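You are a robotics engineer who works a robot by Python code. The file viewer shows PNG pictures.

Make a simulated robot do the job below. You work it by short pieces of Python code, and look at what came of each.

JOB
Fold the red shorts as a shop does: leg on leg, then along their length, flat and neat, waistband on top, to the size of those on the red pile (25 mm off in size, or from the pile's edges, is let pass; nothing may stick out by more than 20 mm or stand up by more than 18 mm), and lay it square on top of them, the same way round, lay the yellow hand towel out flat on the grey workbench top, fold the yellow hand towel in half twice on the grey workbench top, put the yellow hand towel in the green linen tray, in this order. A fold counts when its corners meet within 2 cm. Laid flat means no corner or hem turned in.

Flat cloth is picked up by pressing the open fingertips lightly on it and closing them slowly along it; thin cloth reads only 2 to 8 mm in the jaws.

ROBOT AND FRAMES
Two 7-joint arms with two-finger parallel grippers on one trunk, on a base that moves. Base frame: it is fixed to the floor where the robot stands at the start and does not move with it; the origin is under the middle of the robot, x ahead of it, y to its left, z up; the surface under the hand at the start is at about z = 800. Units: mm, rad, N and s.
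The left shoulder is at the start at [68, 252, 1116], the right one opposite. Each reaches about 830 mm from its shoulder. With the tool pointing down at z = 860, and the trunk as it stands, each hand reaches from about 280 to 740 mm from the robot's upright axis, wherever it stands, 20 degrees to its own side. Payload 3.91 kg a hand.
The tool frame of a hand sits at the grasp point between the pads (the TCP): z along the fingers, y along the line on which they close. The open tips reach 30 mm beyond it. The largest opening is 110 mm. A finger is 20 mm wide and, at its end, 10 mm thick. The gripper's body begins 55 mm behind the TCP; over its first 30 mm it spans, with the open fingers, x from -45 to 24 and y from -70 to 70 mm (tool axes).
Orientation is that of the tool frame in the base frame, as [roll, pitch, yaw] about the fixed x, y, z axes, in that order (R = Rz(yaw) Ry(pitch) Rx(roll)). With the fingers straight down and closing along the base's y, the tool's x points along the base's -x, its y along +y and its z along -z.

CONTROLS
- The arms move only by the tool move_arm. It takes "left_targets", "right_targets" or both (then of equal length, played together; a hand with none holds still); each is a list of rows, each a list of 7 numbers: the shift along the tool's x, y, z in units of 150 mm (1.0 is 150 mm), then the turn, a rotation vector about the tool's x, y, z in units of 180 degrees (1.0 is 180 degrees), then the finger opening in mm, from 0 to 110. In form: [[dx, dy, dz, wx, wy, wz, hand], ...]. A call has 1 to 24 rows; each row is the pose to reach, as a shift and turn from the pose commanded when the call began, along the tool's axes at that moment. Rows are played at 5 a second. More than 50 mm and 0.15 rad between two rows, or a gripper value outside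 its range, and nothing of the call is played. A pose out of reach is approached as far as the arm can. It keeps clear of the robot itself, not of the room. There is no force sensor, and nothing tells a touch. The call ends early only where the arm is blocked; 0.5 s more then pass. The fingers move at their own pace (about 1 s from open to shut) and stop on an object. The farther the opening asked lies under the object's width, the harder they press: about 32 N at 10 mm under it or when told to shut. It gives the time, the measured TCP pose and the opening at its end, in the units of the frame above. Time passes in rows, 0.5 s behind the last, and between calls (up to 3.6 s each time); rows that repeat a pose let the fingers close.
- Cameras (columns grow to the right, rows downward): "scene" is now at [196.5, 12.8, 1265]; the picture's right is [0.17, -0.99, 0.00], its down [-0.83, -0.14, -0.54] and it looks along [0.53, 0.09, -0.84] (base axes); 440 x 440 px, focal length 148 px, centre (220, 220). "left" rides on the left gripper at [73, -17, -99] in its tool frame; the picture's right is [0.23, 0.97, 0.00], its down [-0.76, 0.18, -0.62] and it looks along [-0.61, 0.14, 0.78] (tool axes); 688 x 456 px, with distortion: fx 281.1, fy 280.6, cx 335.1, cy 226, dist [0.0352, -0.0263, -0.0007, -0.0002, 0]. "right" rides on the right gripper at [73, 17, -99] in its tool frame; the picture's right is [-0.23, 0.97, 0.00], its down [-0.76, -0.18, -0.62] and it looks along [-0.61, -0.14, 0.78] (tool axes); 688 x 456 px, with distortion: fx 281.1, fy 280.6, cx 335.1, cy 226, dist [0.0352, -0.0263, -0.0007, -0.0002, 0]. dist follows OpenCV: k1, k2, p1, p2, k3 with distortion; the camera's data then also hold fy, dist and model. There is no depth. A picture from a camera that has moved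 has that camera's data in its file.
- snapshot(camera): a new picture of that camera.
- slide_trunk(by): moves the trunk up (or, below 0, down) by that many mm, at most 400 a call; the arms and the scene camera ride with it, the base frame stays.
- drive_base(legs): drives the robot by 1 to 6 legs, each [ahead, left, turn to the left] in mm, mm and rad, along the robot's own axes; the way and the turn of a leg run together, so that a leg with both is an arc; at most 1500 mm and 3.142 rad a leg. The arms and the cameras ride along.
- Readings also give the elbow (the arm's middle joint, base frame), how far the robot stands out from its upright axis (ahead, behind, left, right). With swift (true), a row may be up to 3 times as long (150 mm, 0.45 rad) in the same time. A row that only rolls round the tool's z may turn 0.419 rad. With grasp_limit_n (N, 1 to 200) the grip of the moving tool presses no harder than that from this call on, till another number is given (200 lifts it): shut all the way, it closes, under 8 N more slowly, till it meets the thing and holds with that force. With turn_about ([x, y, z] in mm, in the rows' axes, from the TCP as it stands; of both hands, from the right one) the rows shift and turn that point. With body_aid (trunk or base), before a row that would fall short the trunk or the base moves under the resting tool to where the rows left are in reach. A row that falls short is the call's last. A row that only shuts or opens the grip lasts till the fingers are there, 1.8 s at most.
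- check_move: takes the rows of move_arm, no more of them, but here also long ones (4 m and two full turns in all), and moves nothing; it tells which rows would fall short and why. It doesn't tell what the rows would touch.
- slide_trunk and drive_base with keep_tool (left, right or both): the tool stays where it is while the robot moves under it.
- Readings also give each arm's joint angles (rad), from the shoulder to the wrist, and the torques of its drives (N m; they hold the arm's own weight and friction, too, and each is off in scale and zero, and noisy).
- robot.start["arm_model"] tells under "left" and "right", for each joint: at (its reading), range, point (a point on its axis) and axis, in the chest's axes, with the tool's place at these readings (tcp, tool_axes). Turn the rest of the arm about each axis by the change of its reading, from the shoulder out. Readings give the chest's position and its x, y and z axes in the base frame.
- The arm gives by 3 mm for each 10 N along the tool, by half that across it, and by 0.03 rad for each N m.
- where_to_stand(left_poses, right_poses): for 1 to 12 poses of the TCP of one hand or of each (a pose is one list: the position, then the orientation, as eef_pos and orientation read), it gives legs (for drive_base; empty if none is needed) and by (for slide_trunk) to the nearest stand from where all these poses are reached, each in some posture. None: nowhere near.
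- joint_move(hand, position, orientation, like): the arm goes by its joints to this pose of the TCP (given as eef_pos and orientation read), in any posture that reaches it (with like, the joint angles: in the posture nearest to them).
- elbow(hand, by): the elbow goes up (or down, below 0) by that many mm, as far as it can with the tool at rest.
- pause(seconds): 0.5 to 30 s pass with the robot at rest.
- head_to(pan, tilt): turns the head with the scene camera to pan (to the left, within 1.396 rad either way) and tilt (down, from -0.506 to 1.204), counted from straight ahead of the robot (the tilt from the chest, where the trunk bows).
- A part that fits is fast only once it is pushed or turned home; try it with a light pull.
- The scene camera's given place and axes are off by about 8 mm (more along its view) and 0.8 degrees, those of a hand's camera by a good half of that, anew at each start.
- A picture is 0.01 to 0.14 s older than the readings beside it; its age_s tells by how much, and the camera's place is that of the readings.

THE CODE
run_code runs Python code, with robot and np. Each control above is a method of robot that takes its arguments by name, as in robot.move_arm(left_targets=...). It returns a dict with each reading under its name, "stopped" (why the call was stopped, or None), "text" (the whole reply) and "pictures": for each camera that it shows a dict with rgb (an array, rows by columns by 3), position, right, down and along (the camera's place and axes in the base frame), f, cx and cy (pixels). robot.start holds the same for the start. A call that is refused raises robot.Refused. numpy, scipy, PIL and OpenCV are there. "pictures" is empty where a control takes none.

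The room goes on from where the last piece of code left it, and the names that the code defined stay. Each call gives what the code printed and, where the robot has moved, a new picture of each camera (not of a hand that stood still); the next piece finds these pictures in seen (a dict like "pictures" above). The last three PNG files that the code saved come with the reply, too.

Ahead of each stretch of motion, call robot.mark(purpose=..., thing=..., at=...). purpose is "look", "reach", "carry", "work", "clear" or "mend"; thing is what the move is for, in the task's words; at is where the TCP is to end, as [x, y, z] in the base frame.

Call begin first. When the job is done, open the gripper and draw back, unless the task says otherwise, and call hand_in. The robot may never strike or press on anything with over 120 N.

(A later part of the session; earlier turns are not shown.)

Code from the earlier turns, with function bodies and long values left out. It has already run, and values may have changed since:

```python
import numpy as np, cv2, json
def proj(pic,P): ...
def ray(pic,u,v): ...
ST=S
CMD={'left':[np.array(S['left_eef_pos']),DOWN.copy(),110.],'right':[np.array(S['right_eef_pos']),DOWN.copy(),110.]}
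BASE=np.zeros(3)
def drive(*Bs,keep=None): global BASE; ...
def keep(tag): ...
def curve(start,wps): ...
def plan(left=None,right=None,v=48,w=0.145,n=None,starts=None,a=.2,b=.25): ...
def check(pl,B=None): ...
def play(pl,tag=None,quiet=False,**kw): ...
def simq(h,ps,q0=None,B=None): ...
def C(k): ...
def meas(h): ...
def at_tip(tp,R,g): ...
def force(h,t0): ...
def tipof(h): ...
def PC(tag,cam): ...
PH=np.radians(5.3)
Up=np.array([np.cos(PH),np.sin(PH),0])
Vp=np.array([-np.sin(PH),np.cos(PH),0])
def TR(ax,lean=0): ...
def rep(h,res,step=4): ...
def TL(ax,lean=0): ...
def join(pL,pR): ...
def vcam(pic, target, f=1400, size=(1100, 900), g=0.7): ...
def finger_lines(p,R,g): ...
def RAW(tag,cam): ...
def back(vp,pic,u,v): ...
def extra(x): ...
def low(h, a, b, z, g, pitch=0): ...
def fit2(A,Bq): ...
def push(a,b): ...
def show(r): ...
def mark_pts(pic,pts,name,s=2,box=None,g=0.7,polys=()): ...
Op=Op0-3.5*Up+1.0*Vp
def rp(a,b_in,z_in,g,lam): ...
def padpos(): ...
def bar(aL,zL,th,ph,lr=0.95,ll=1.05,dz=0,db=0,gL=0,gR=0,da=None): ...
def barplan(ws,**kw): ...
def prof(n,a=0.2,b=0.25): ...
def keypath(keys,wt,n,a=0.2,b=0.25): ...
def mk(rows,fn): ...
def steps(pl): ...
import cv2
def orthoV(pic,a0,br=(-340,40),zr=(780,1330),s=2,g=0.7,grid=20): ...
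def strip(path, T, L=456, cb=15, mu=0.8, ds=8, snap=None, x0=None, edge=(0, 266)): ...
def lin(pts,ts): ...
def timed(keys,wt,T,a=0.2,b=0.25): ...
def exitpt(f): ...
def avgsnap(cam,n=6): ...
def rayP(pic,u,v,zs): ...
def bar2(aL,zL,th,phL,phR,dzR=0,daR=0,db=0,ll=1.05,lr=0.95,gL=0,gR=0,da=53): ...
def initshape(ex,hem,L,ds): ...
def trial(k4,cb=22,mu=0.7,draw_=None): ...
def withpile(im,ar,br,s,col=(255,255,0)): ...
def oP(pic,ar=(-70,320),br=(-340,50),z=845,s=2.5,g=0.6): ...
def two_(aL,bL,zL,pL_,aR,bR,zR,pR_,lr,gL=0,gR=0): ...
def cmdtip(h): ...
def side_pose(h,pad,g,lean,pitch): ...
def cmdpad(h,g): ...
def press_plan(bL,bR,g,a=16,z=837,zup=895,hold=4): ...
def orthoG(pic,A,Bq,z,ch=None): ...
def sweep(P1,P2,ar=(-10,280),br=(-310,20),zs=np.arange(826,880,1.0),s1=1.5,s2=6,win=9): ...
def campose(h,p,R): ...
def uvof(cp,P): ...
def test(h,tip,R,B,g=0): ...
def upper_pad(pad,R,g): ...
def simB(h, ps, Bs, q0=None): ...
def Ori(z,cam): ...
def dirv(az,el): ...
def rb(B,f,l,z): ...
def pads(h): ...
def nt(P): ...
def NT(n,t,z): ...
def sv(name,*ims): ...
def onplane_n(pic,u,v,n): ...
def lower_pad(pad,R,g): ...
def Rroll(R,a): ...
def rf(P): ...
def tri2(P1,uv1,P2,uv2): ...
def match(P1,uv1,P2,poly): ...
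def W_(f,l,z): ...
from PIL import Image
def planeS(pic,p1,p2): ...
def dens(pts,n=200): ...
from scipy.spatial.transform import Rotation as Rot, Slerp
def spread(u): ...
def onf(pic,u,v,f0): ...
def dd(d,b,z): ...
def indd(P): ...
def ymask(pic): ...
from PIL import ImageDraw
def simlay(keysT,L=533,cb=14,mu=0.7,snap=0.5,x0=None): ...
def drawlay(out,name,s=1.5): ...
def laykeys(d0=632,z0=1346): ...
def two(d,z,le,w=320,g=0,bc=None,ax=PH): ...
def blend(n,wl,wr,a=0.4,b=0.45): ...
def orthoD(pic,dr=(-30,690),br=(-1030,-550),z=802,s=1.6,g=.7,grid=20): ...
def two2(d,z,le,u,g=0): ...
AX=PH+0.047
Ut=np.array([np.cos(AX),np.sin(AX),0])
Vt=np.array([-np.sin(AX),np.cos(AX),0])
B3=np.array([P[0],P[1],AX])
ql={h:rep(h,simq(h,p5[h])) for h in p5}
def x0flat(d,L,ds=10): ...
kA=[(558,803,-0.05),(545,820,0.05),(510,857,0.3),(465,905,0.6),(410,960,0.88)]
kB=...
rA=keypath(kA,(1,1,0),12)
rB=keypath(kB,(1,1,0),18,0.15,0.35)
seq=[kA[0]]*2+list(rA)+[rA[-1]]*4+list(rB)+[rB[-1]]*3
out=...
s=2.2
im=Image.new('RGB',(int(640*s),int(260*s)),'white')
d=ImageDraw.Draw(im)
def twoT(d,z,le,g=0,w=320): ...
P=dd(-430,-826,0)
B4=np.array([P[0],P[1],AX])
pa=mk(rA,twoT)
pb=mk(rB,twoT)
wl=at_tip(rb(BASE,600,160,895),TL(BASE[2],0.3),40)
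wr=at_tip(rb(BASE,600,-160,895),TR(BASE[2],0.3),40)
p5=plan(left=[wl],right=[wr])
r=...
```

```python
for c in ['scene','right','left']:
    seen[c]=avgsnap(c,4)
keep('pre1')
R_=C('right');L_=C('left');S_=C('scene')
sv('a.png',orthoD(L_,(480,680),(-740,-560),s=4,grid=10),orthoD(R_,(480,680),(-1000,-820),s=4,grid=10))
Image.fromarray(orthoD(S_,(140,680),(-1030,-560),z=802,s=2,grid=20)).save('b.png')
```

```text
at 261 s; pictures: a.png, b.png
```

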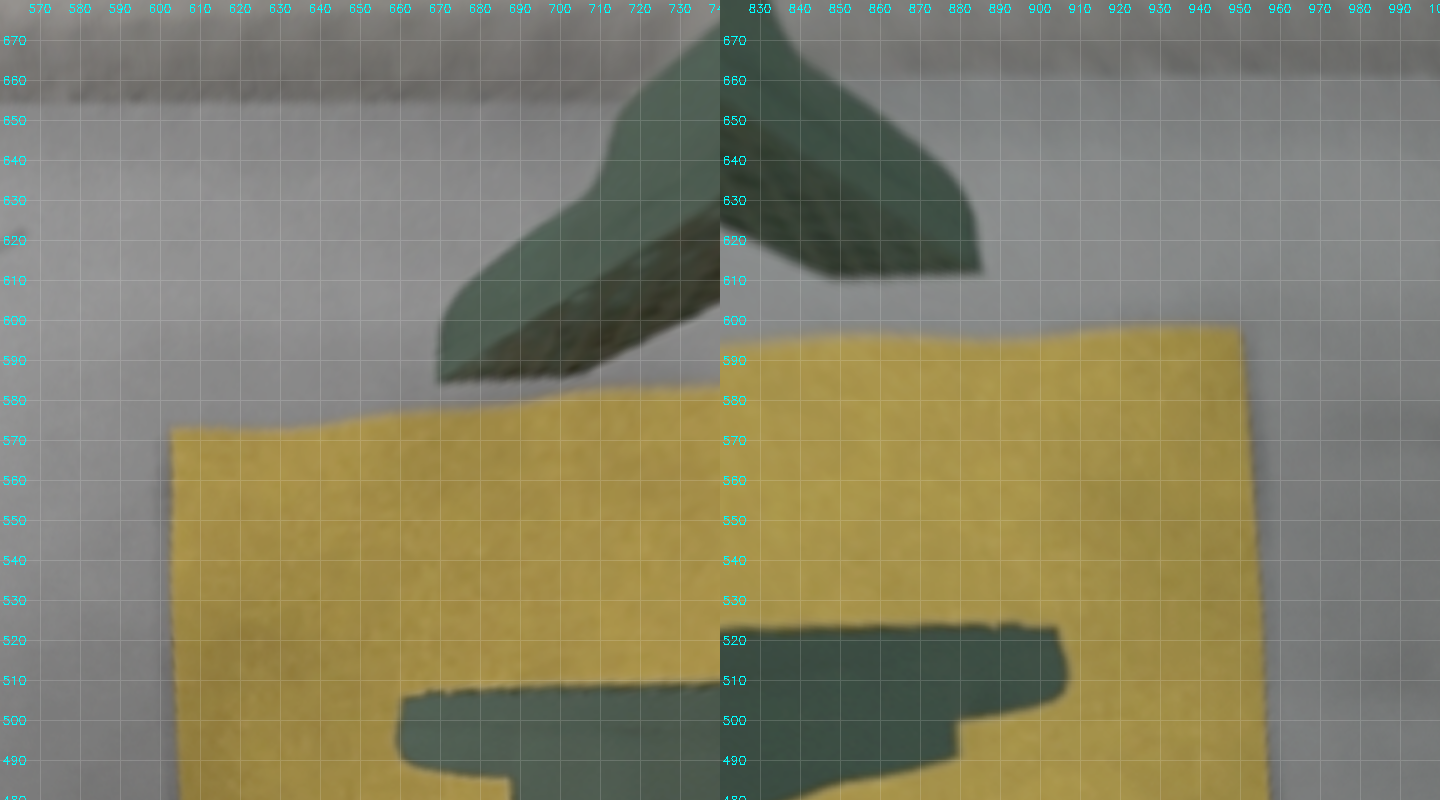

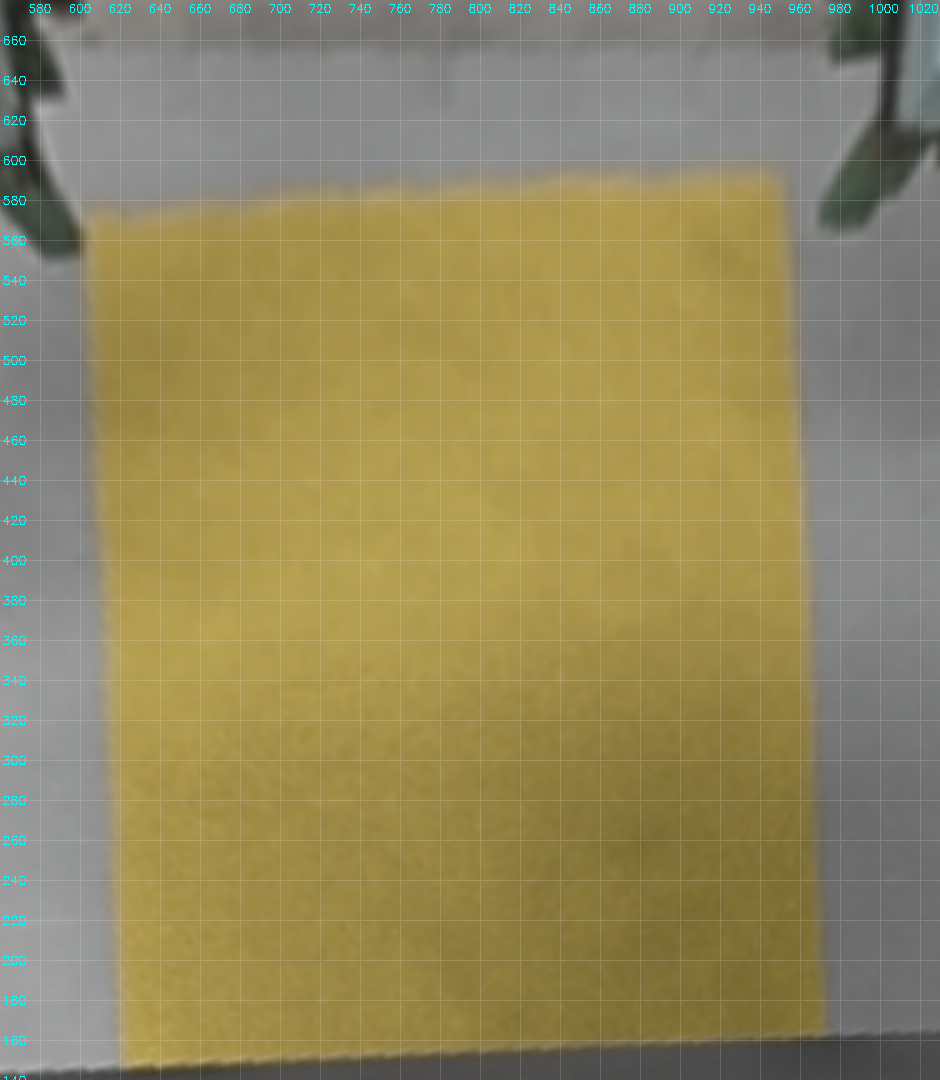

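```python
p,R,g=meas('right')
for uv in [(37,400),(90,322),(552,254),(620,345)]:
    d=R.T@ray(R_,*uv);o=R.T@(R_['position']-p); t=(24-o[0])/d[0]; print(uv,np.round(o+t*d,1))
from scipy.ndimage import gaussian_filter
def wallimg(pic,d0,br,zr,s=0.5):
    Bs=np.arange(br[1],br[0],-1/s);Zs=np.arange(zr[1],zr[0],-1/s);Z,Bm=np.meshgrid(Zs,Bs,indexing='ij')
    P=Op+(d0-146)*Up+Bm[...,None]*Vp;P[...,2]=Z;uv=proj(pic,P).astype(np.float32)
    return cv2.remap(np.ascontiguousarray(pic['rgb']),uv[...,0],uv[...,1],cv2.INTER_LINEAR)
ims=[wallimg(pc,675,(-1100,-500),(780,1300)) for pc in (L_,R_,S_,PC('mid','left'),PC('mid','right'),PC('flat','left'),PC('flat','right'),PC('flat','scene'))]
def hp(im): 
    x=im.astype(float).mean(2); return (gaussian_filter(x,1.5)-gaussian_filter(x,10))
vis=[np.clip(128+hp(i)*40,0,255).astype(np.uint8) for i in ims]
Image.fromarray(np.vstack([np.hstack(vis[:4]),np.hstack(vis[4:])])).save('a.png')
```

```text
(37, 400) [ 24.  -55.3 -78.1]
(90, 322) [ 24.  -56.2 -59.6]
(552, 254) [ 24.   51.  -60.4]
(620, 345) [ 24.   50.  -79.2]
at 261 s; pictures: a.png
```

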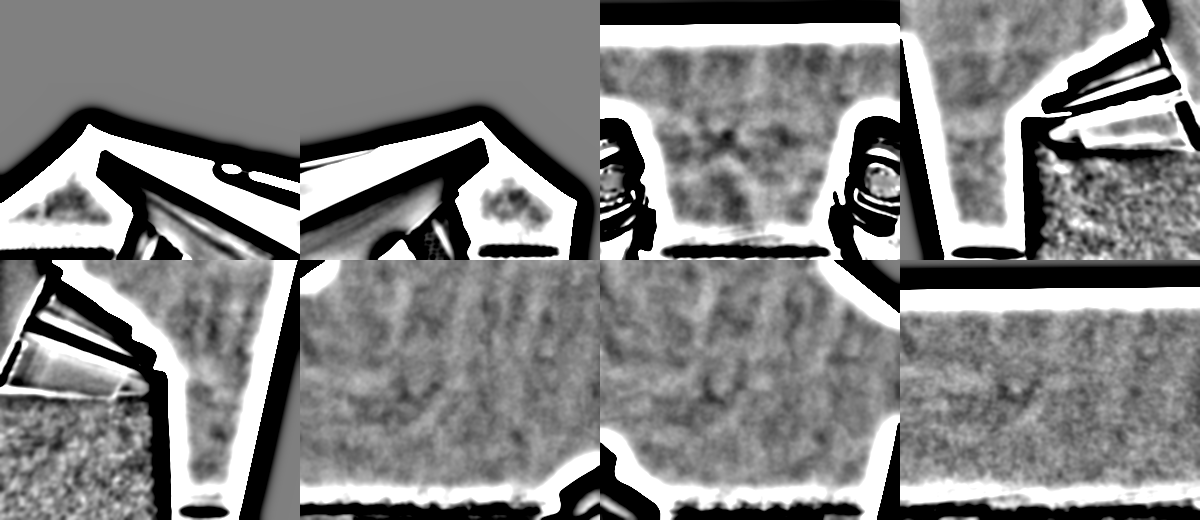

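```python
LE=-0.05
wl=at_tip(dd(562,-617,813),TL(AX,LE),38);wr=at_tip(dd(587,-937,813),TR(AX,LE),38)
p6=plan(left=[at_tip(dd(552,-619,850),TL(AX,0.05),38),wl],right=[at_tip(dd(574,-938,850),TR(AX,0.05),38),wr],v=30);steps(p6)
for h in p6: rep(h,simq(h,p6[h]))
robot.mark(purpose='reach',thing='yellow hand towel',at=[float(x) for x in wl[0]])
r=play(p6)
tq={h:np.array(ST[h+'_joint torques']) for h in('left','right')}
for h in tq: print(h,[indd(p).tolist() for p in pads(h)])
```

```text
left rows 6 max step 23.8 mm 0.075 rad
right rows 6 max step 26.0 mm 0.076 rad
left maxerr 0.0 minmargin [1.13 0.6  1.25 0.7  1.58 0.42 1.95] maxstep 0.19 end [ 1.82  0.2  -1.32  0.74  1.29 -1.58 -1.06]
right maxerr 0.0 minmargin [1.08 0.53 1.17 0.55 1.51 0.46 1.88] maxstep 0.23 end [ 1.86  0.13 -1.39  0.59  1.36 -1.54 -1.12]
t 262.6 stopped None
left pos [850.5 -88.6 841.2] err [ 0.4  0.5 -1.8] gap 38.1 q [1.82, 0.19, -1.31, 0.72, 1.27, -1.58, -1.06]
right pos [ 902.6 -401.2  848.9] err [-2.   4.2  5.9] gap 38.1 q [1.86, 0.18, -1.38, 0.72, 1.33, -1.53, -1.05]
left [[543.3, -617.3, 812.3], [581.3, -615.3, 810.2]]
right [[567.6, -933.6, 819.1], [605.6, -931.6, 818.7]]
at 263 s; pictures: scene, right, left
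```

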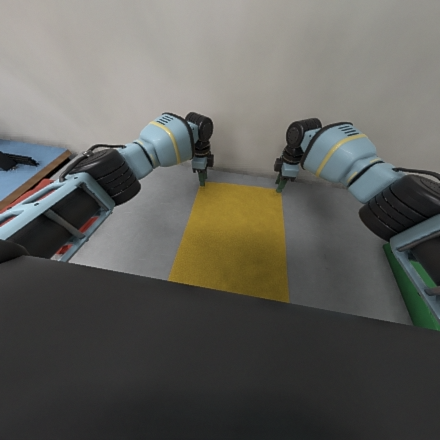

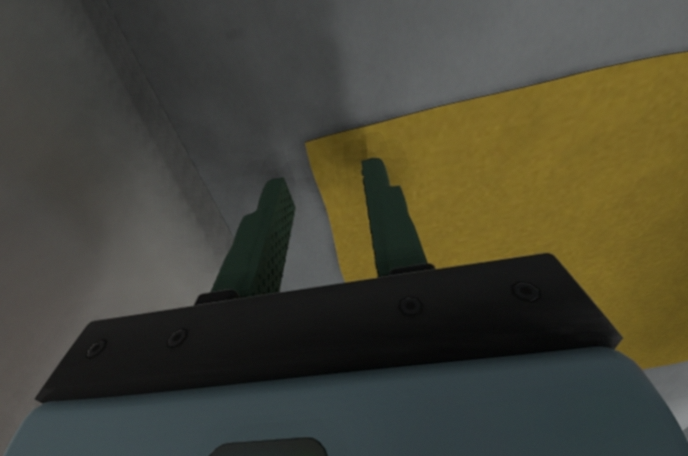

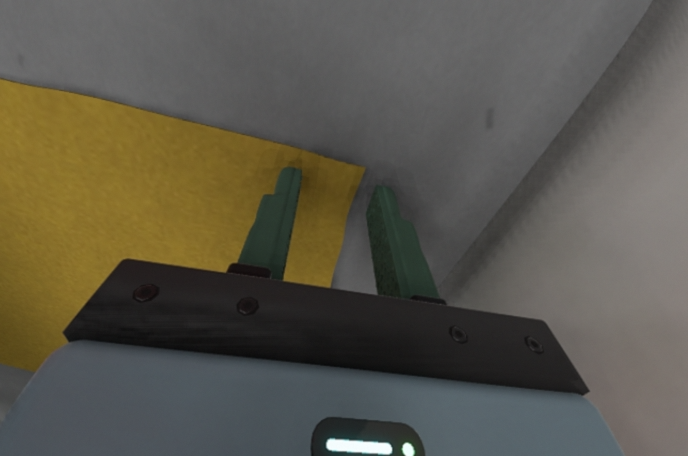

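```python
print(indd(ST['left_elbow']),indd(ST['right_elbow']),ST['left_joint torques'],ST['right_joint torques'],ST['trunk travel left (down, up)'])
for c in ['right','left']:
    seen[c]=avgsnap(c,3)
R_=C('right');L_=C('left')
sv('a.png',orthoD(L_,(500,640),(-680,-570),s=6,grid=10),orthoD(R_,(520,660),(-990,-880),s=6,grid=10))
for h in('left','right'):
    p,R,g=meas(h);print(h,Rot.from_matrix(R@CMD[h][1].T).as_rotvec().round(3))
r=robot.snapshot(camera='scene');print({k:r[k] for k in r if k not in('pictures','text')})
```

```text
[ 289.  -506.2 1052.4] [  317.6 -1076.7  1061.6] [21.09, 0.21, 4.48, 0.76, -0.04, 0.09, 0.04] [24.12, 0.05, 4.23, 2.67, -0.23, 0.1, -0.11] [-388.0, 127.0]
left [0.01 0.01 0.01]
right [ 0.01 -0.04  0.  ]
{'stopped': None, 'taken': ''}
at 263 s; pictures: a.png
```

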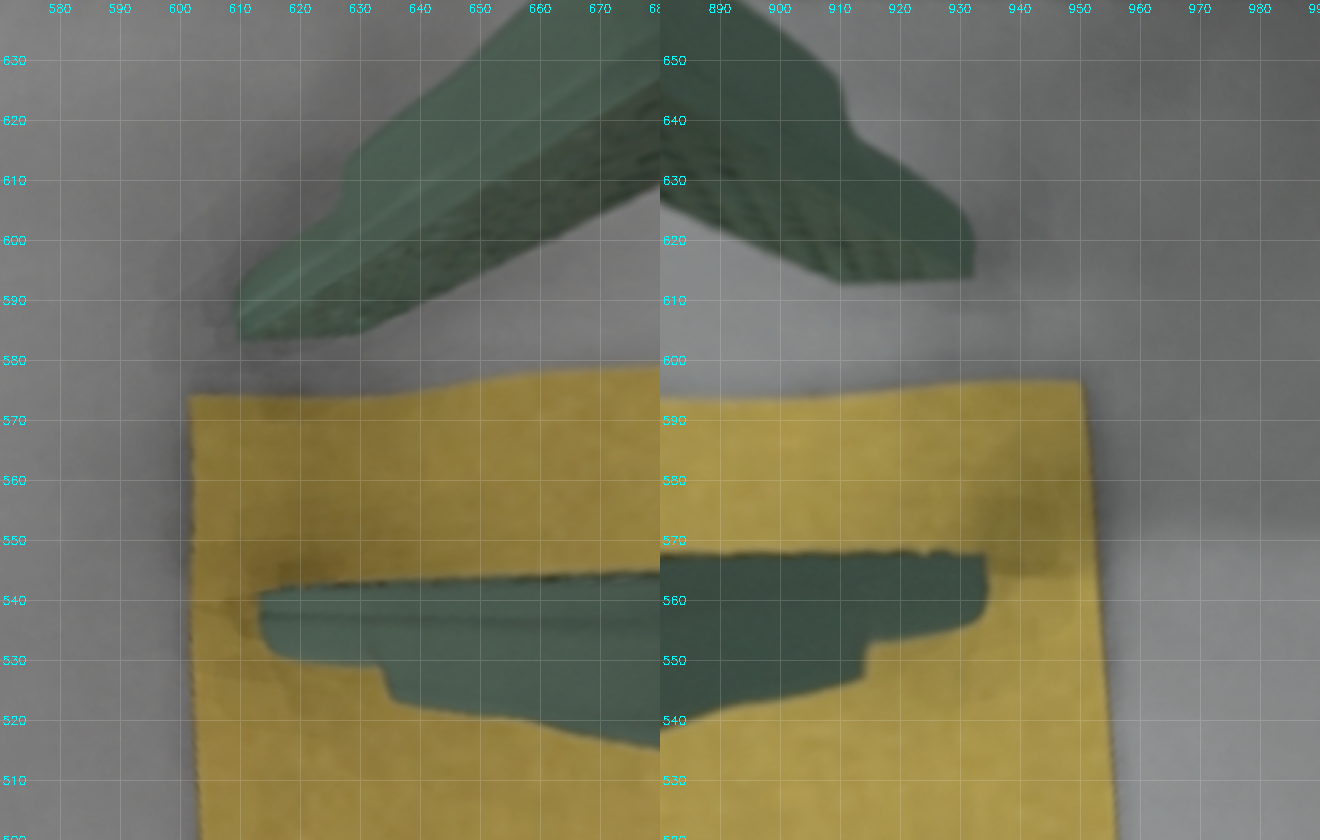

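```python
for le in(-0.05,0.0):
    t={'left':[at_tip(dd(562,-617,798),TL(AX,LE),38)],'right':[at_tip(dd(584,-937,798),TR(AX,le),38)]}
    check(t)
    print([ (np.round(q,2),e) for q,e in simq('right',t['right'])])
print(ST['text'][:1500])
```

```text
rows 1 | every row is in reach
[(array([ 1.83,  0.13, -1.39,  0.59,  1.34, -1.52, -1.12]), np.float64(0.00016074743687034124))]
rows 1 | every row is in reach
[(array([ 1.82,  0.19, -1.39,  0.74,  1.32, -1.48, -1.04]), np.float64(2.131331104549691e-05))]
clock: 262.6
left_eef_pos: [850.5, -88.6, 841.2]
left_orientation: [-3.087, -0.009, 1.716]
left_finger_gap: 38.1
left_joint angles: [1.817, 0.19, -1.311, 0.723, 1.274, -1.581, -1.056]
left_joint torques: [21.09, 0.21, 4.48, 0.76, -0.04, 0.09, 0.04]
left_elbow: [566.6, -4.2, 1052.4]
right_eef_pos: [902.6, -401.2, 848.9]
right_orientation: [3.131, 0.0, -1.427]
right_finger_gap: 38.1
right_joint angles: [1.855, 0.18, -1.384, 0.723, 1.333, -1.529, -1.047]
right_joint torques: [24.12, 0.05, 4.23, 2.67, -0.23, 0.1, -0.11]
right_elbow: [647.7, -569.6, 1061.6]
left joints allow a turn about the tool's z of: [1.92, -4.189]
right joints allow a turn about the tool's z of: [4.014, -1.92]
trunk travel left (down, up): [-388.0, 127.0]
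robot x, y, heading: [217.7, -340.6, 0.138]
stands out: [728.0, 295.0, 361.0, 355.0]
chest position: [264.7, -335.6, 1134.3]
chest axes: [[0.8753, 0.1212, -0.4682], [-0.1371, 0.9906, 0.0], [0.4637, 0.0642, 0.8836]]
head pan, tilt: [0.171, 0.998]
at 263 s; pictures: scene
```

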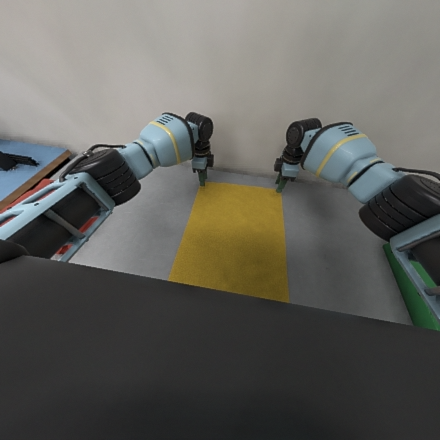

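```python
wl=at_tip(dd(562,-615.5,800.5),TL(AX,LE),38);wr=at_tip(dd(584,-939,799.5),TR(AX,LE),38)
p7=blend(4,wl,wr,0.1,0.7)
robot.mark(purpose='reach',thing='yellow hand towel',at=[float(x) for x in wl[0]])
r=play(p7)
for h in tq: 
    p,R,g=meas(h);print(h,[indd(p).tolist() for p in pads(h)],force(h,tq[h]).round(1),Rot.from_matrix(R@CMD[h][1].T).as_rotvec().round(3))
```

```text
t 264.0 stopped None
left pos [850.6 -88.6 832. ] err [ 0.6 -1.   1.5] gap 38.0 q [1.8, 0.2, -1.31, 0.73, 1.26, -1.56, -1.05]
right pos [ 899.7 -407.5  834.8] err [-2.1  0.1  5.3] gap 38.1 q [1.83, 0.2, -1.39, 0.74, 1.32, -1.51, -1.04]
left [[543.6, -617.4, 802.9], [581.5, -615.3, 801.1]] [-1.3  0.5  3.8] [ 0.01 -0.    0.01]
right [[564.2, -939.5, 804.9], [602.2, -937.7, 804.7]] [-0.  -0.7  0.4] [ 0.01 -0.04  0.  ]
at 264 s; pictures: scene, right, left
```

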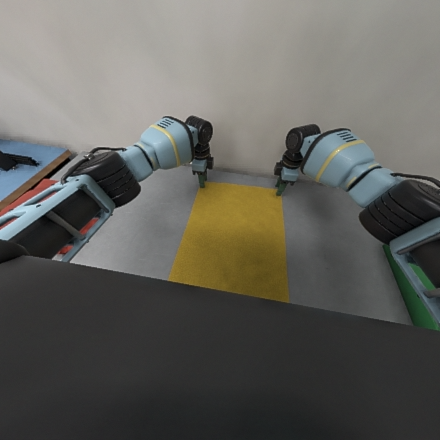

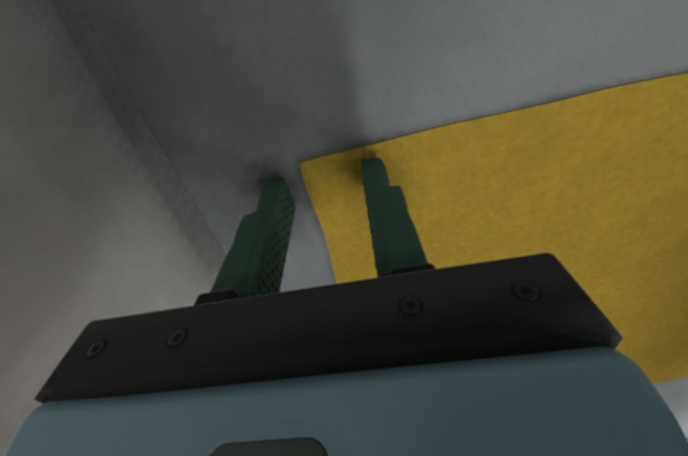

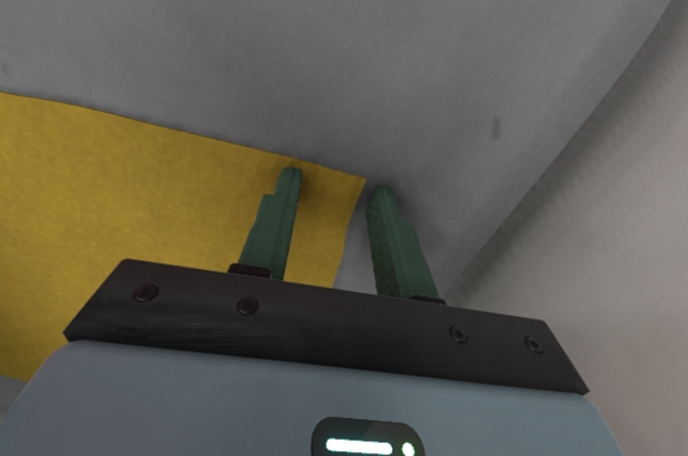

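```python
B3b=np.array([*rb(BASE,20,0,0)[:2],BASE[2]])
robot.mark(purpose='reach',thing='yellow hand towel',at=[float(x) for x in CMD['right'][0]])
r=drive(B3b,keep='both')
for h in tq: 
    p,R,g=meas(h);print(h,[indd(p).tolist() for p in pads(h)],force(h,tq[h]).round(1),Rot.from_matrix(R@CMD[h][1].T).as_rotvec().round(3))
```

```text
t 264.9 stopped None
left pos [850.9 -88.6 832. ] err [ 0.9 -1.   1.5] gap 37.3 q [1.77, 0.28, -1.3, 0.93, 1.26, -1.59, -0.95]
right pos [ 899.8 -406.4  835.9] err [-2.   1.2  6.4] gap 38.1 q [1.81, 0.29, -1.38, 0.94, 1.31, -1.53, -0.93]
left [[544.2, -617.4, 802.9], [581.4, -615.4, 801.1]] [-4.9  1.5  6.2] [ 0.01 -0.    0.01]
right [[564.4, -938.5, 806.0], [602.5, -936.6, 805.8]] [-0.4 -1.2  0.7] [ 0.01 -0.04  0.  ]
at 265 s; pictures: scene
```

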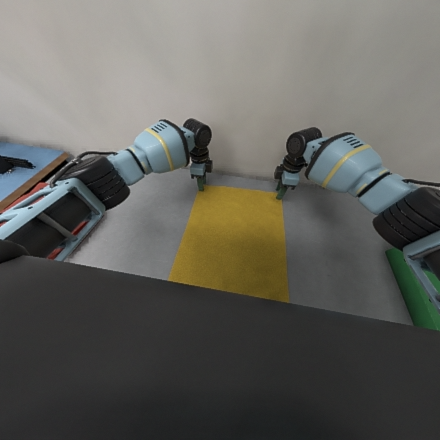

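```python
p,R,g=meas('right');CMD['right']=[p.copy(),R.copy(),38.0]
tq['right']=np.array(ST['right_joint torques'])
wr=at_tip(dd(585.5,-937.5,799),TR(AX,LE),38)
c=curve(CMD['right'],[wr]);p8={'right':[c(u) for u in (0.5,0.85,1.0)]}
r=play(p8)
for h in tq: 
    p,R,g=meas(h);print(h,[indd(p).tolist() for p in pads(h)],force(h,tq[h]).round(1),Rot.from_matrix(R@CMD[h][1].T).as_rotvec().round(3))
```

```text
t 265.8 stopped None
left pos [848.9 -89.2 831.8] err [-1.1 -1.6  1.3] gap 38.0 q [1.77, 0.28, -1.3, 0.92, 1.26, -1.59, -0.95]
right pos [ 901.4 -407.1  831.4] err [-1.7 -1.1  2.4] gap 37.7 q [1.81, 0.24, -1.38, 0.84, 1.33, -1.55, -0.99]
left [[541.8, -617.8, 802.8], [579.8, -615.8, 800.9]] [0.  0.4 1. ] [ 0.01 -0.    0.01]
right [[565.0, -939.4, 802.3], [602.7, -937.6, 800.6]] [-4.3 -2.3  6.8] [-0.   -0.01  0.  ]
at 266 s; pictures: scene, right
```

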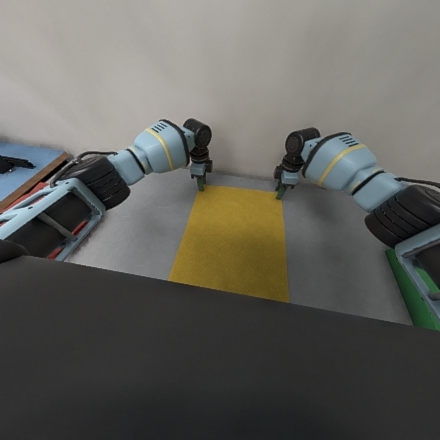

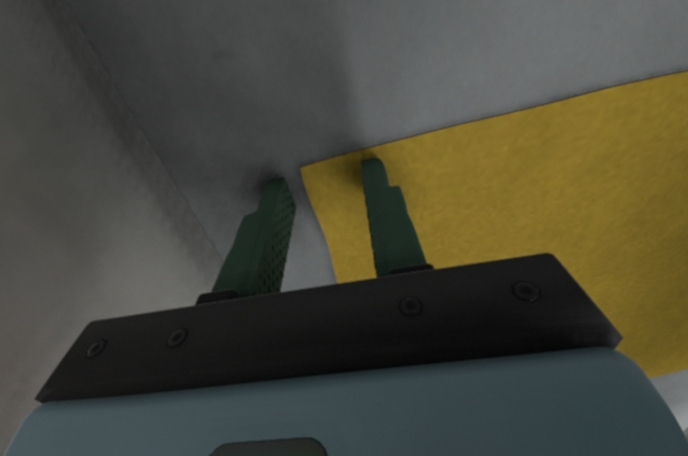

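```python
Nn={}
for h,Tf in(('left',TL),('right',TR)):
    p,R,g=CMD[h]; y=R[:,1]*np.sign(R[:,1]@Ut); Nn[h]=p+30*R[:,2]-y*g/2
Nn['left'][2]-=1.0
def pinchpose(g,le,dz=0):
    out=[]
    for h,Tf in(('left',TL),('right',TR)):
        R=Tf(AX,le); y=R[:,1]*np.sign(R[:,1]@Ut); out.append(at_tip(Nn[h]+y*max(g,3)/2+[0,0,dz],R,g))
    return out
p9=mk([(33,-0.053),(28,-0.057),(23,-0.062),(19,-0.068)],pinchpose)
robot.mark(purpose='reach',thing='yellow hand towel',at=[float(x) for x in p9['left'][-1][0]])
r=play(p9)
for h in tq: 
    p,R,g=meas(h);print(h,[indd(p).tolist() for p in pads(h)],force(h,tq[h]).round(1))
for c in ['right','left']:
    seen[c]=avgsnap(c,3)
R_=C('right');L_=C('left')
bl=(260,130,420,300);br_=(240,120,400,290)
sv('a.png',mark_pts(L_,[],None,s=5,box=bl,g=0.6),mark_pts(R_,[],None,s=5,box=br_,g=0.6))
```

```text
t 267.1 stopped None
left pos [840.6 -89.4 831.2] err [-0.5 -0.6  1.5] gap 17.9 q [1.76, 0.3, -1.3, 0.98, 1.27, -1.61, -0.93]
right pos [ 895.6 -407.7  830.1] err [ 1.3 -0.4  0.9] gap 18.1 q [1.8, 0.26, -1.37, 0.88, 1.34, -1.57, -0.97]
left [[543.2, -616.9, 801.8], [561.0, -615.9, 800.7]] [3.6 0.7 2.7]
right [[568.5, -938.9, 800.7], [586.5, -938.1, 799.6]] [4.9 2.4 4.5]
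at 267 s; pictures: scene, right, left, a.png
```

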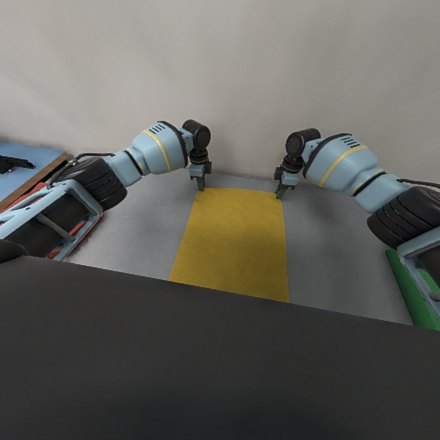

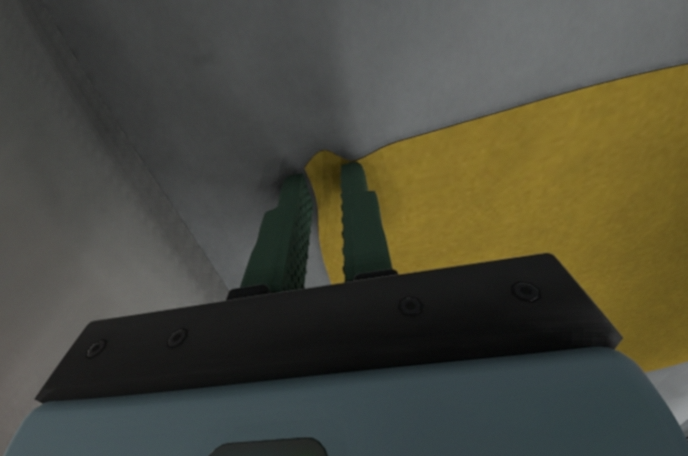

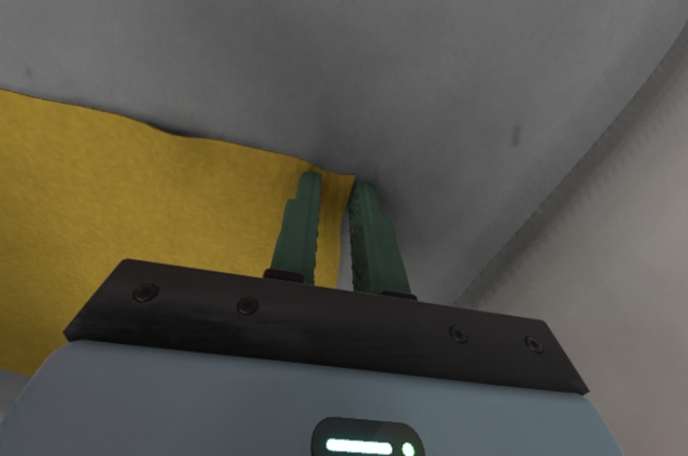

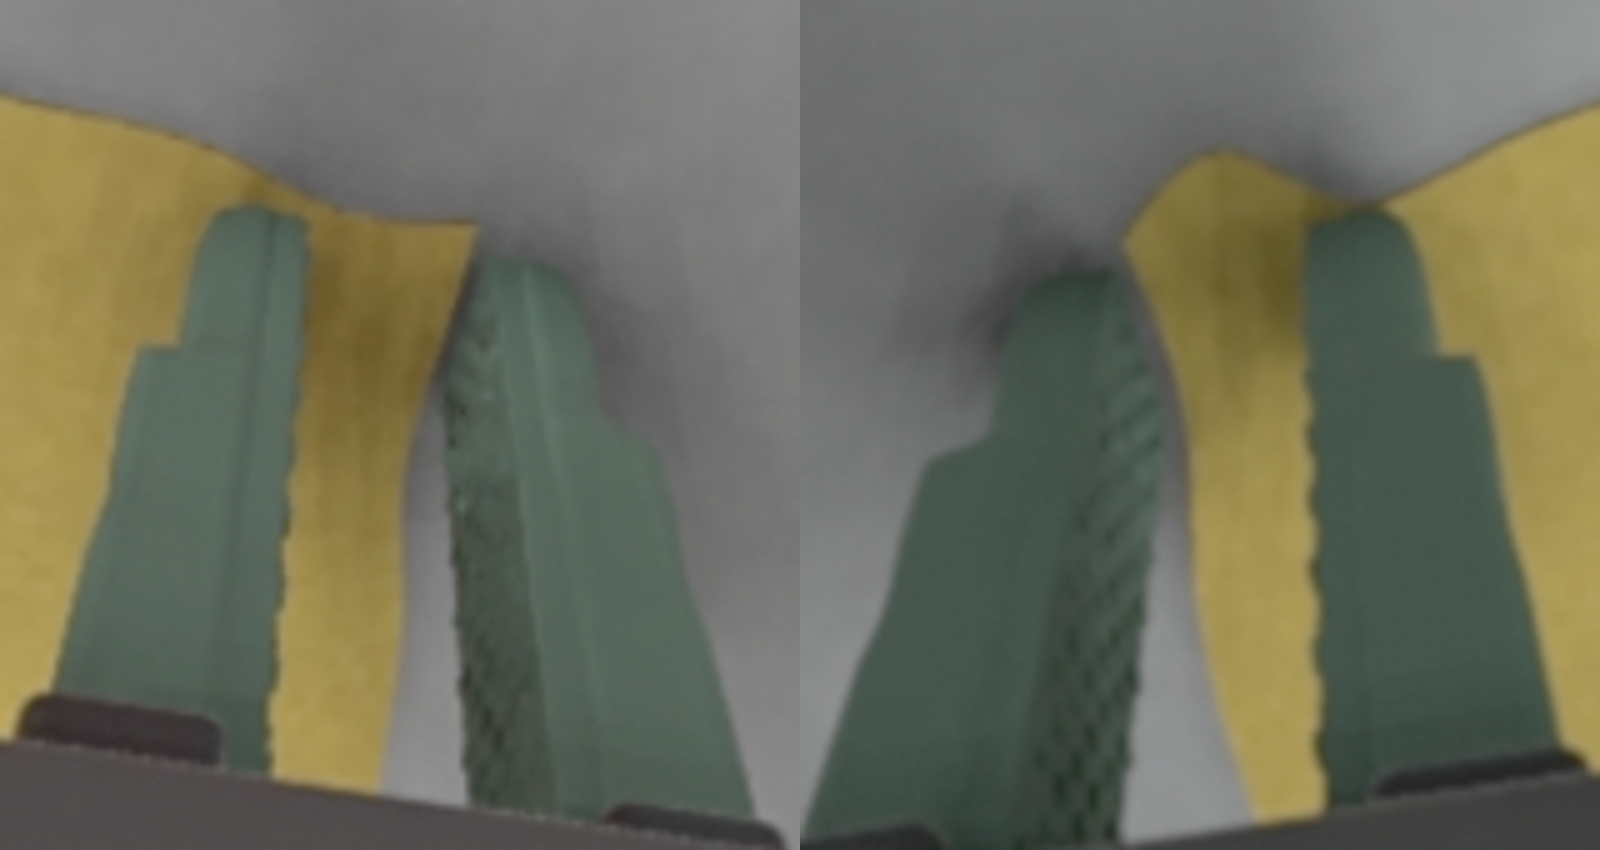

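```python
p,R,g=CMD['left']; y=R[:,1]*np.sign(R[:,1]@Ut); Fl=p+30*R[:,2]+y*g/2
def farfix(g,le,dz=0):
    R=TL(AX,le); y=R[:,1]*np.sign(R[:,1]@Ut); return at_tip(Fl-y*g/2+[0,0,dz],R,g)
pL=[farfix(*x) for x in [(22,-0.11,0.5),(28,-0.13,0.5),(33,-0.12,0.5),(34,-0.07,0),(34,-0.04,-1.2)]]
pR=[pinchpose(*x)[1] for x in [(14,-0.072),(9,-0.075),(4,-0.075),(0,-0.075),(0,-0.075)]]
robot.mark(purpose='mend',thing='yellow hand towel',at=[float(x) for x in pL[-1][0]])
r=play({'left':pL,'right':pR})
for h in tq: 
    p,R,g=meas(h);print(h,[indd(p).tolist() for p in pads(h)],force(h,tq[h]).round(1))
for c in ['right','left']:
    seen[c]=avgsnap(c,3)
R_=C('right');L_=C('left')
sv('a.png',mark_pts(L_,[],None,s=5,box=bl,g=0.6),mark_pts(R_,[],None,s=5,box=br_,g=0.6))
```

```text
t 268.8 stopped None
left pos [831.3 -90.6 830.2] err [-1.5 -0.6  1.6] gap 34.2 q [1.74, 0.35, -1.3, 1.08, 1.25, -1.61, -0.87]
right pos [ 887.4 -408.3  831. ] err [0.8 0.  1.2] gap 2.4 q [1.79, 0.28, -1.37, 0.94, 1.34, -1.58, -0.94]
left [[526.5, -617.4, 800.8], [560.6, -615.5, 799.6]] [0.9 1.4 3.9]
right [[567.7, -938.4, 801.2], [570.1, -938.3, 801.0]] [1.4 0.1 2.7]
at 269 s; pictures: scene, right, left, a.png
```

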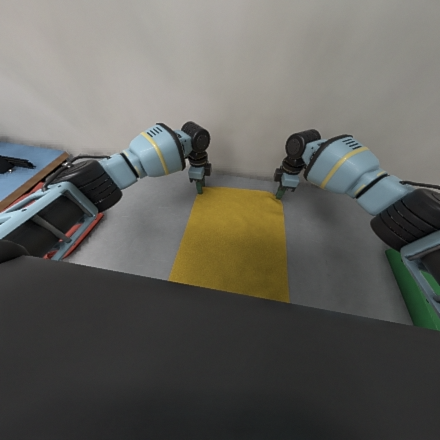

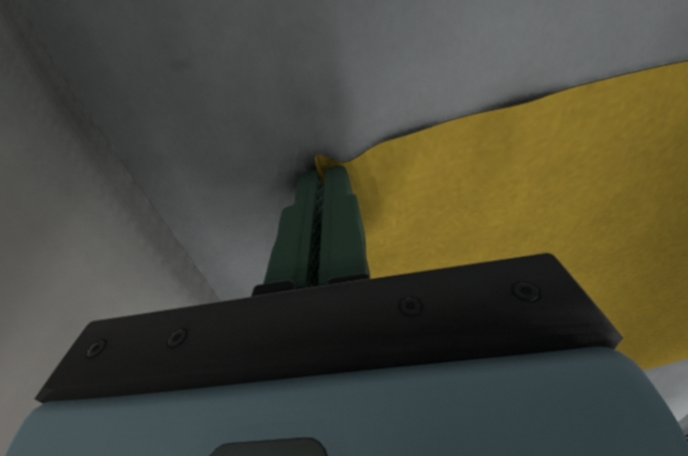

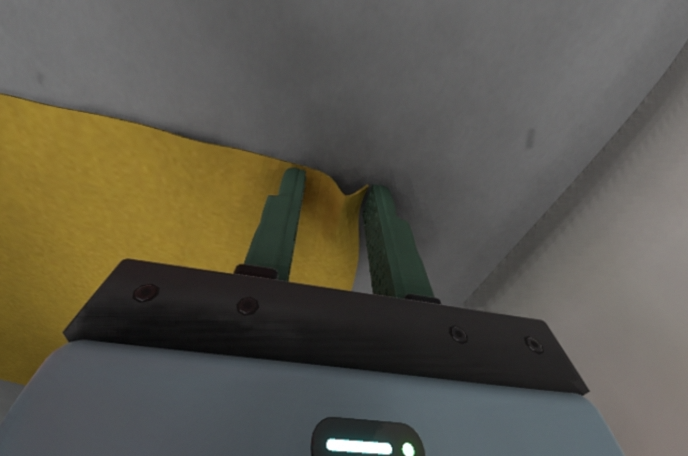

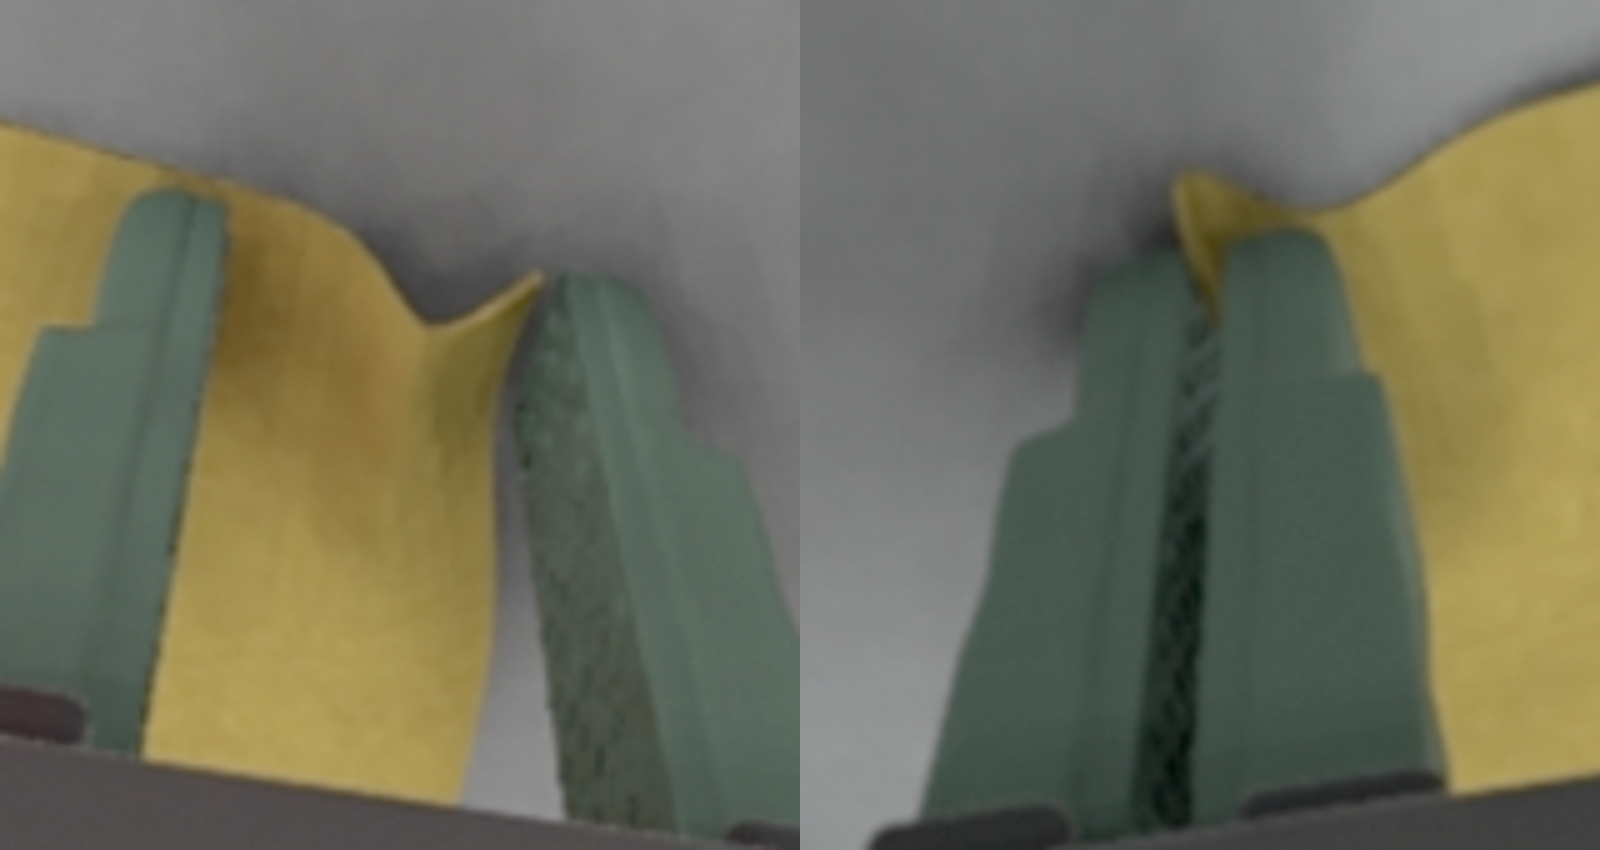

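```python
p,R,g=CMD['left']; y=R[:,1]*np.sign(R[:,1]@Ut); Nn['left']=p+30*R[:,2]-y*g/2
pL=[pinchpose(*x)[0] for x in [(29,-0.044),(24,-0.05),(19,-0.055),(14,-0.06),(9,-0.065),(4,-0.065),(0,-0.065),(0,-0.065)]]
robot.mark(purpose='reach',thing='yellow hand towel',at=[float(x) for x in pL[-1][0]])
r=play({'left':pL})
for h in tq: 
    p,R,g=meas(h);print(h,[indd(p).tolist() for p in pads(h)],force(h,tq[h]).round(1))
for c in ['right','left']:
    seen[c]=avgsnap(c,3)
R_=C('right');L_=C('left')
sv('a.png',mark_pts(L_,[],None,s=5,box=bl,g=0.6),mark_pts(R_,[],None,s=5,box=br_,g=0.6))
```

```text
t 275.5 stopped None
left pos [818.7 -91.7 831.1] err [0.5 0.3 1.9] gap 5.0 q [1.73, 0.38, -1.28, 1.14, 1.26, -1.63, -0.84]
right pos [ 887.4 -408.3  831. ] err [0.8 0.  1.2] gap 2.4 q [1.79, 0.28, -1.37, 0.94, 1.34, -1.58, -0.94]
left [[527.6, -616.8, 801.3], [532.6, -616.5, 801.0]] [ 3.5 -0.1  3.2]
right [[567.7, -938.4, 801.2], [570.1, -938.3, 801.0]] [0.5 0.5 3.3]
at 276 s; pictures: scene, left, a.png
```

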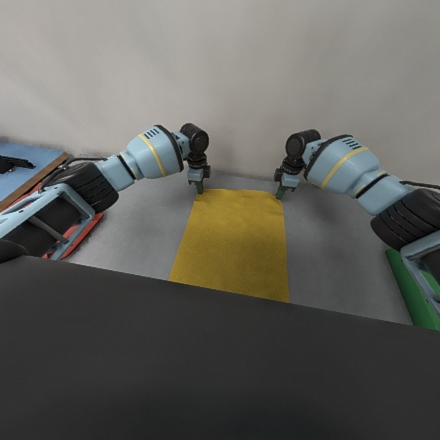

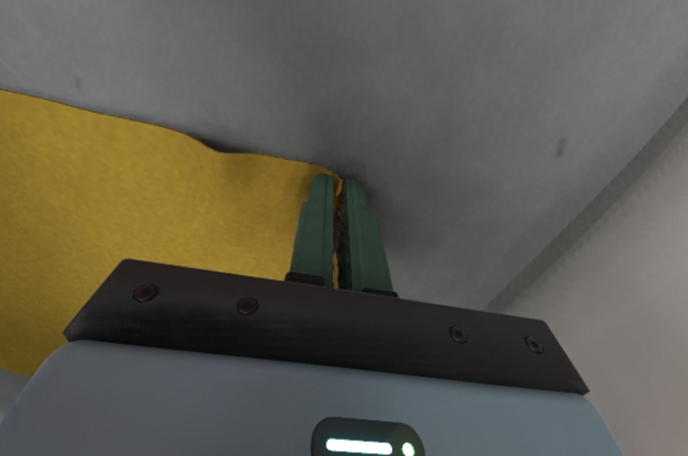

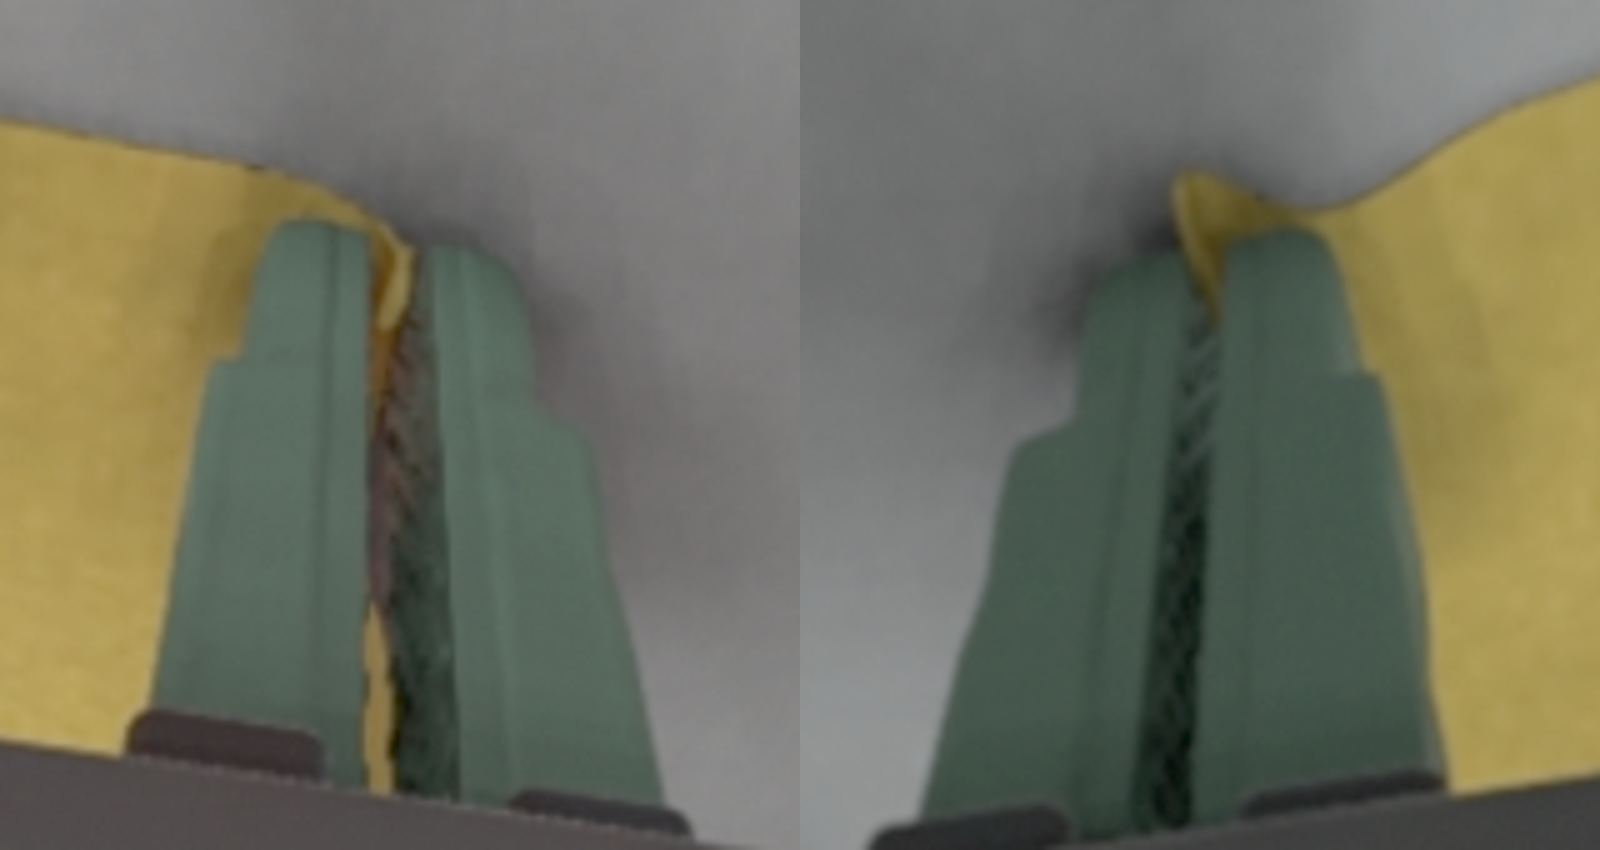

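```python
c0=dd(31,-805,0)
def st(P): q=np.array(P)-c0; return np.round([q@Ut+31,q@Vt,P[2]],1)
def ts(s,t,z): return c0+Ut*(s-31)+Vt*t+[0,0,z]
l0=st(CMD['left'][0]+30*CMD['left'][1][:,2]);r0=st(CMD['right'][0]+30*CMD['right'][1][:,2]);print(l0,r0,st(np.r_[BASE[:2],0]))
def two3(sl,sr,tl,tr,z,le,g=0): return at_tip(ts(sl,tl,z),TL(AX,le),g),at_tip(ts(sr,tr,z),TR(AX,le),g)
kA=[(l0[0],r0[0],l0[1],r0[1],799.5,-0.07),(533,552,164,-158.5,820,0.05),(507,519,163.5,-158.5,855,0.28),(467,479,163,-159,898,0.55),(426,438,163,-159,941,0.8)]
rA=keypath(kA,(0.5,0.5,0,0,1,0),11,0.25,0.3)
pa=mk(rA,two3);steps(pa)
P=ts(-430,0,0);B4=np.array([P[0],P[1],AX])
kB=[kA[-1],(350,360,163,-159,1003,0.92),(288,296,162.5,-159.5,1020,1.0),(228,233,162,-160,992,1.05),(158,161,162,-160,926,1.1),(100,102,162,-160,864,1.15),(76,78,162,-160,838,1.2)]
pb=mk(keypath(kB,(0.5,0.5,0,0,1,0),16,0.15,0.35),two3)
for h in pa:
    q=rep(h,simq(h,pa[h]))
    q=rep(h,simB(h,[pa[h][-1]]*8,np.linspace(BASE,B4,8),q))
    q=rep(h,simB(h,pb[h],B4,q))
```

```text
[537.8 164.3 799.2] [ 561.2 -158.4  799.8] [-71.9  -1.    0. ]
left rows 11 max step 22.7 mm 0.106 rad
right rows 11 max step 24.8 mm 0.106 rad
left maxerr 0.0 minmargin [1.24 0.79 1.27 0.11 1.61 0.3  2.18] maxstep 0.18 end [ 1.69  0.78 -1.29  2.41  0.59 -1.71 -0.14]
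left maxerr 0.0 minmargin [1.04 0.47 1.27 0.1  2.01 0.3  1.92] maxstep 0.56 end [ 1.93  0.07 -1.21  0.47  0.85 -0.88 -1.08]
left maxerr 0.0 minmargin [1.05 0.54 1.03 0.23 2.04 0.52 2.  ] maxstep 0.27 end [ 1.3   0.79 -1.54  2.28 -0.36 -1.49  0.01]
right maxerr 0.0 minmargin [1.17 0.72 1.18 0.16 1.54 0.35 2.11] maxstep 0.22 end [ 1.78  0.77 -1.38  2.36  0.62 -1.65 -0.11]
right maxerr 5.0 minmargin [0.99 0.34 1.18 0.15 1.89 0.35 1.77] maxstep 0.75 end [ 1.98 -0.06 -1.23  0.19  0.97 -0.77 -1.23]
right maxerr 0.0 minmargin [1.   0.42 0.96 0.24 1.93 0.5  1.88] maxstep 0.4 end [ 1.37  0.78 -1.61  2.27 -0.34 -1.51  0.05]
at 276 s; pictures: none, as the robot has not moved
```

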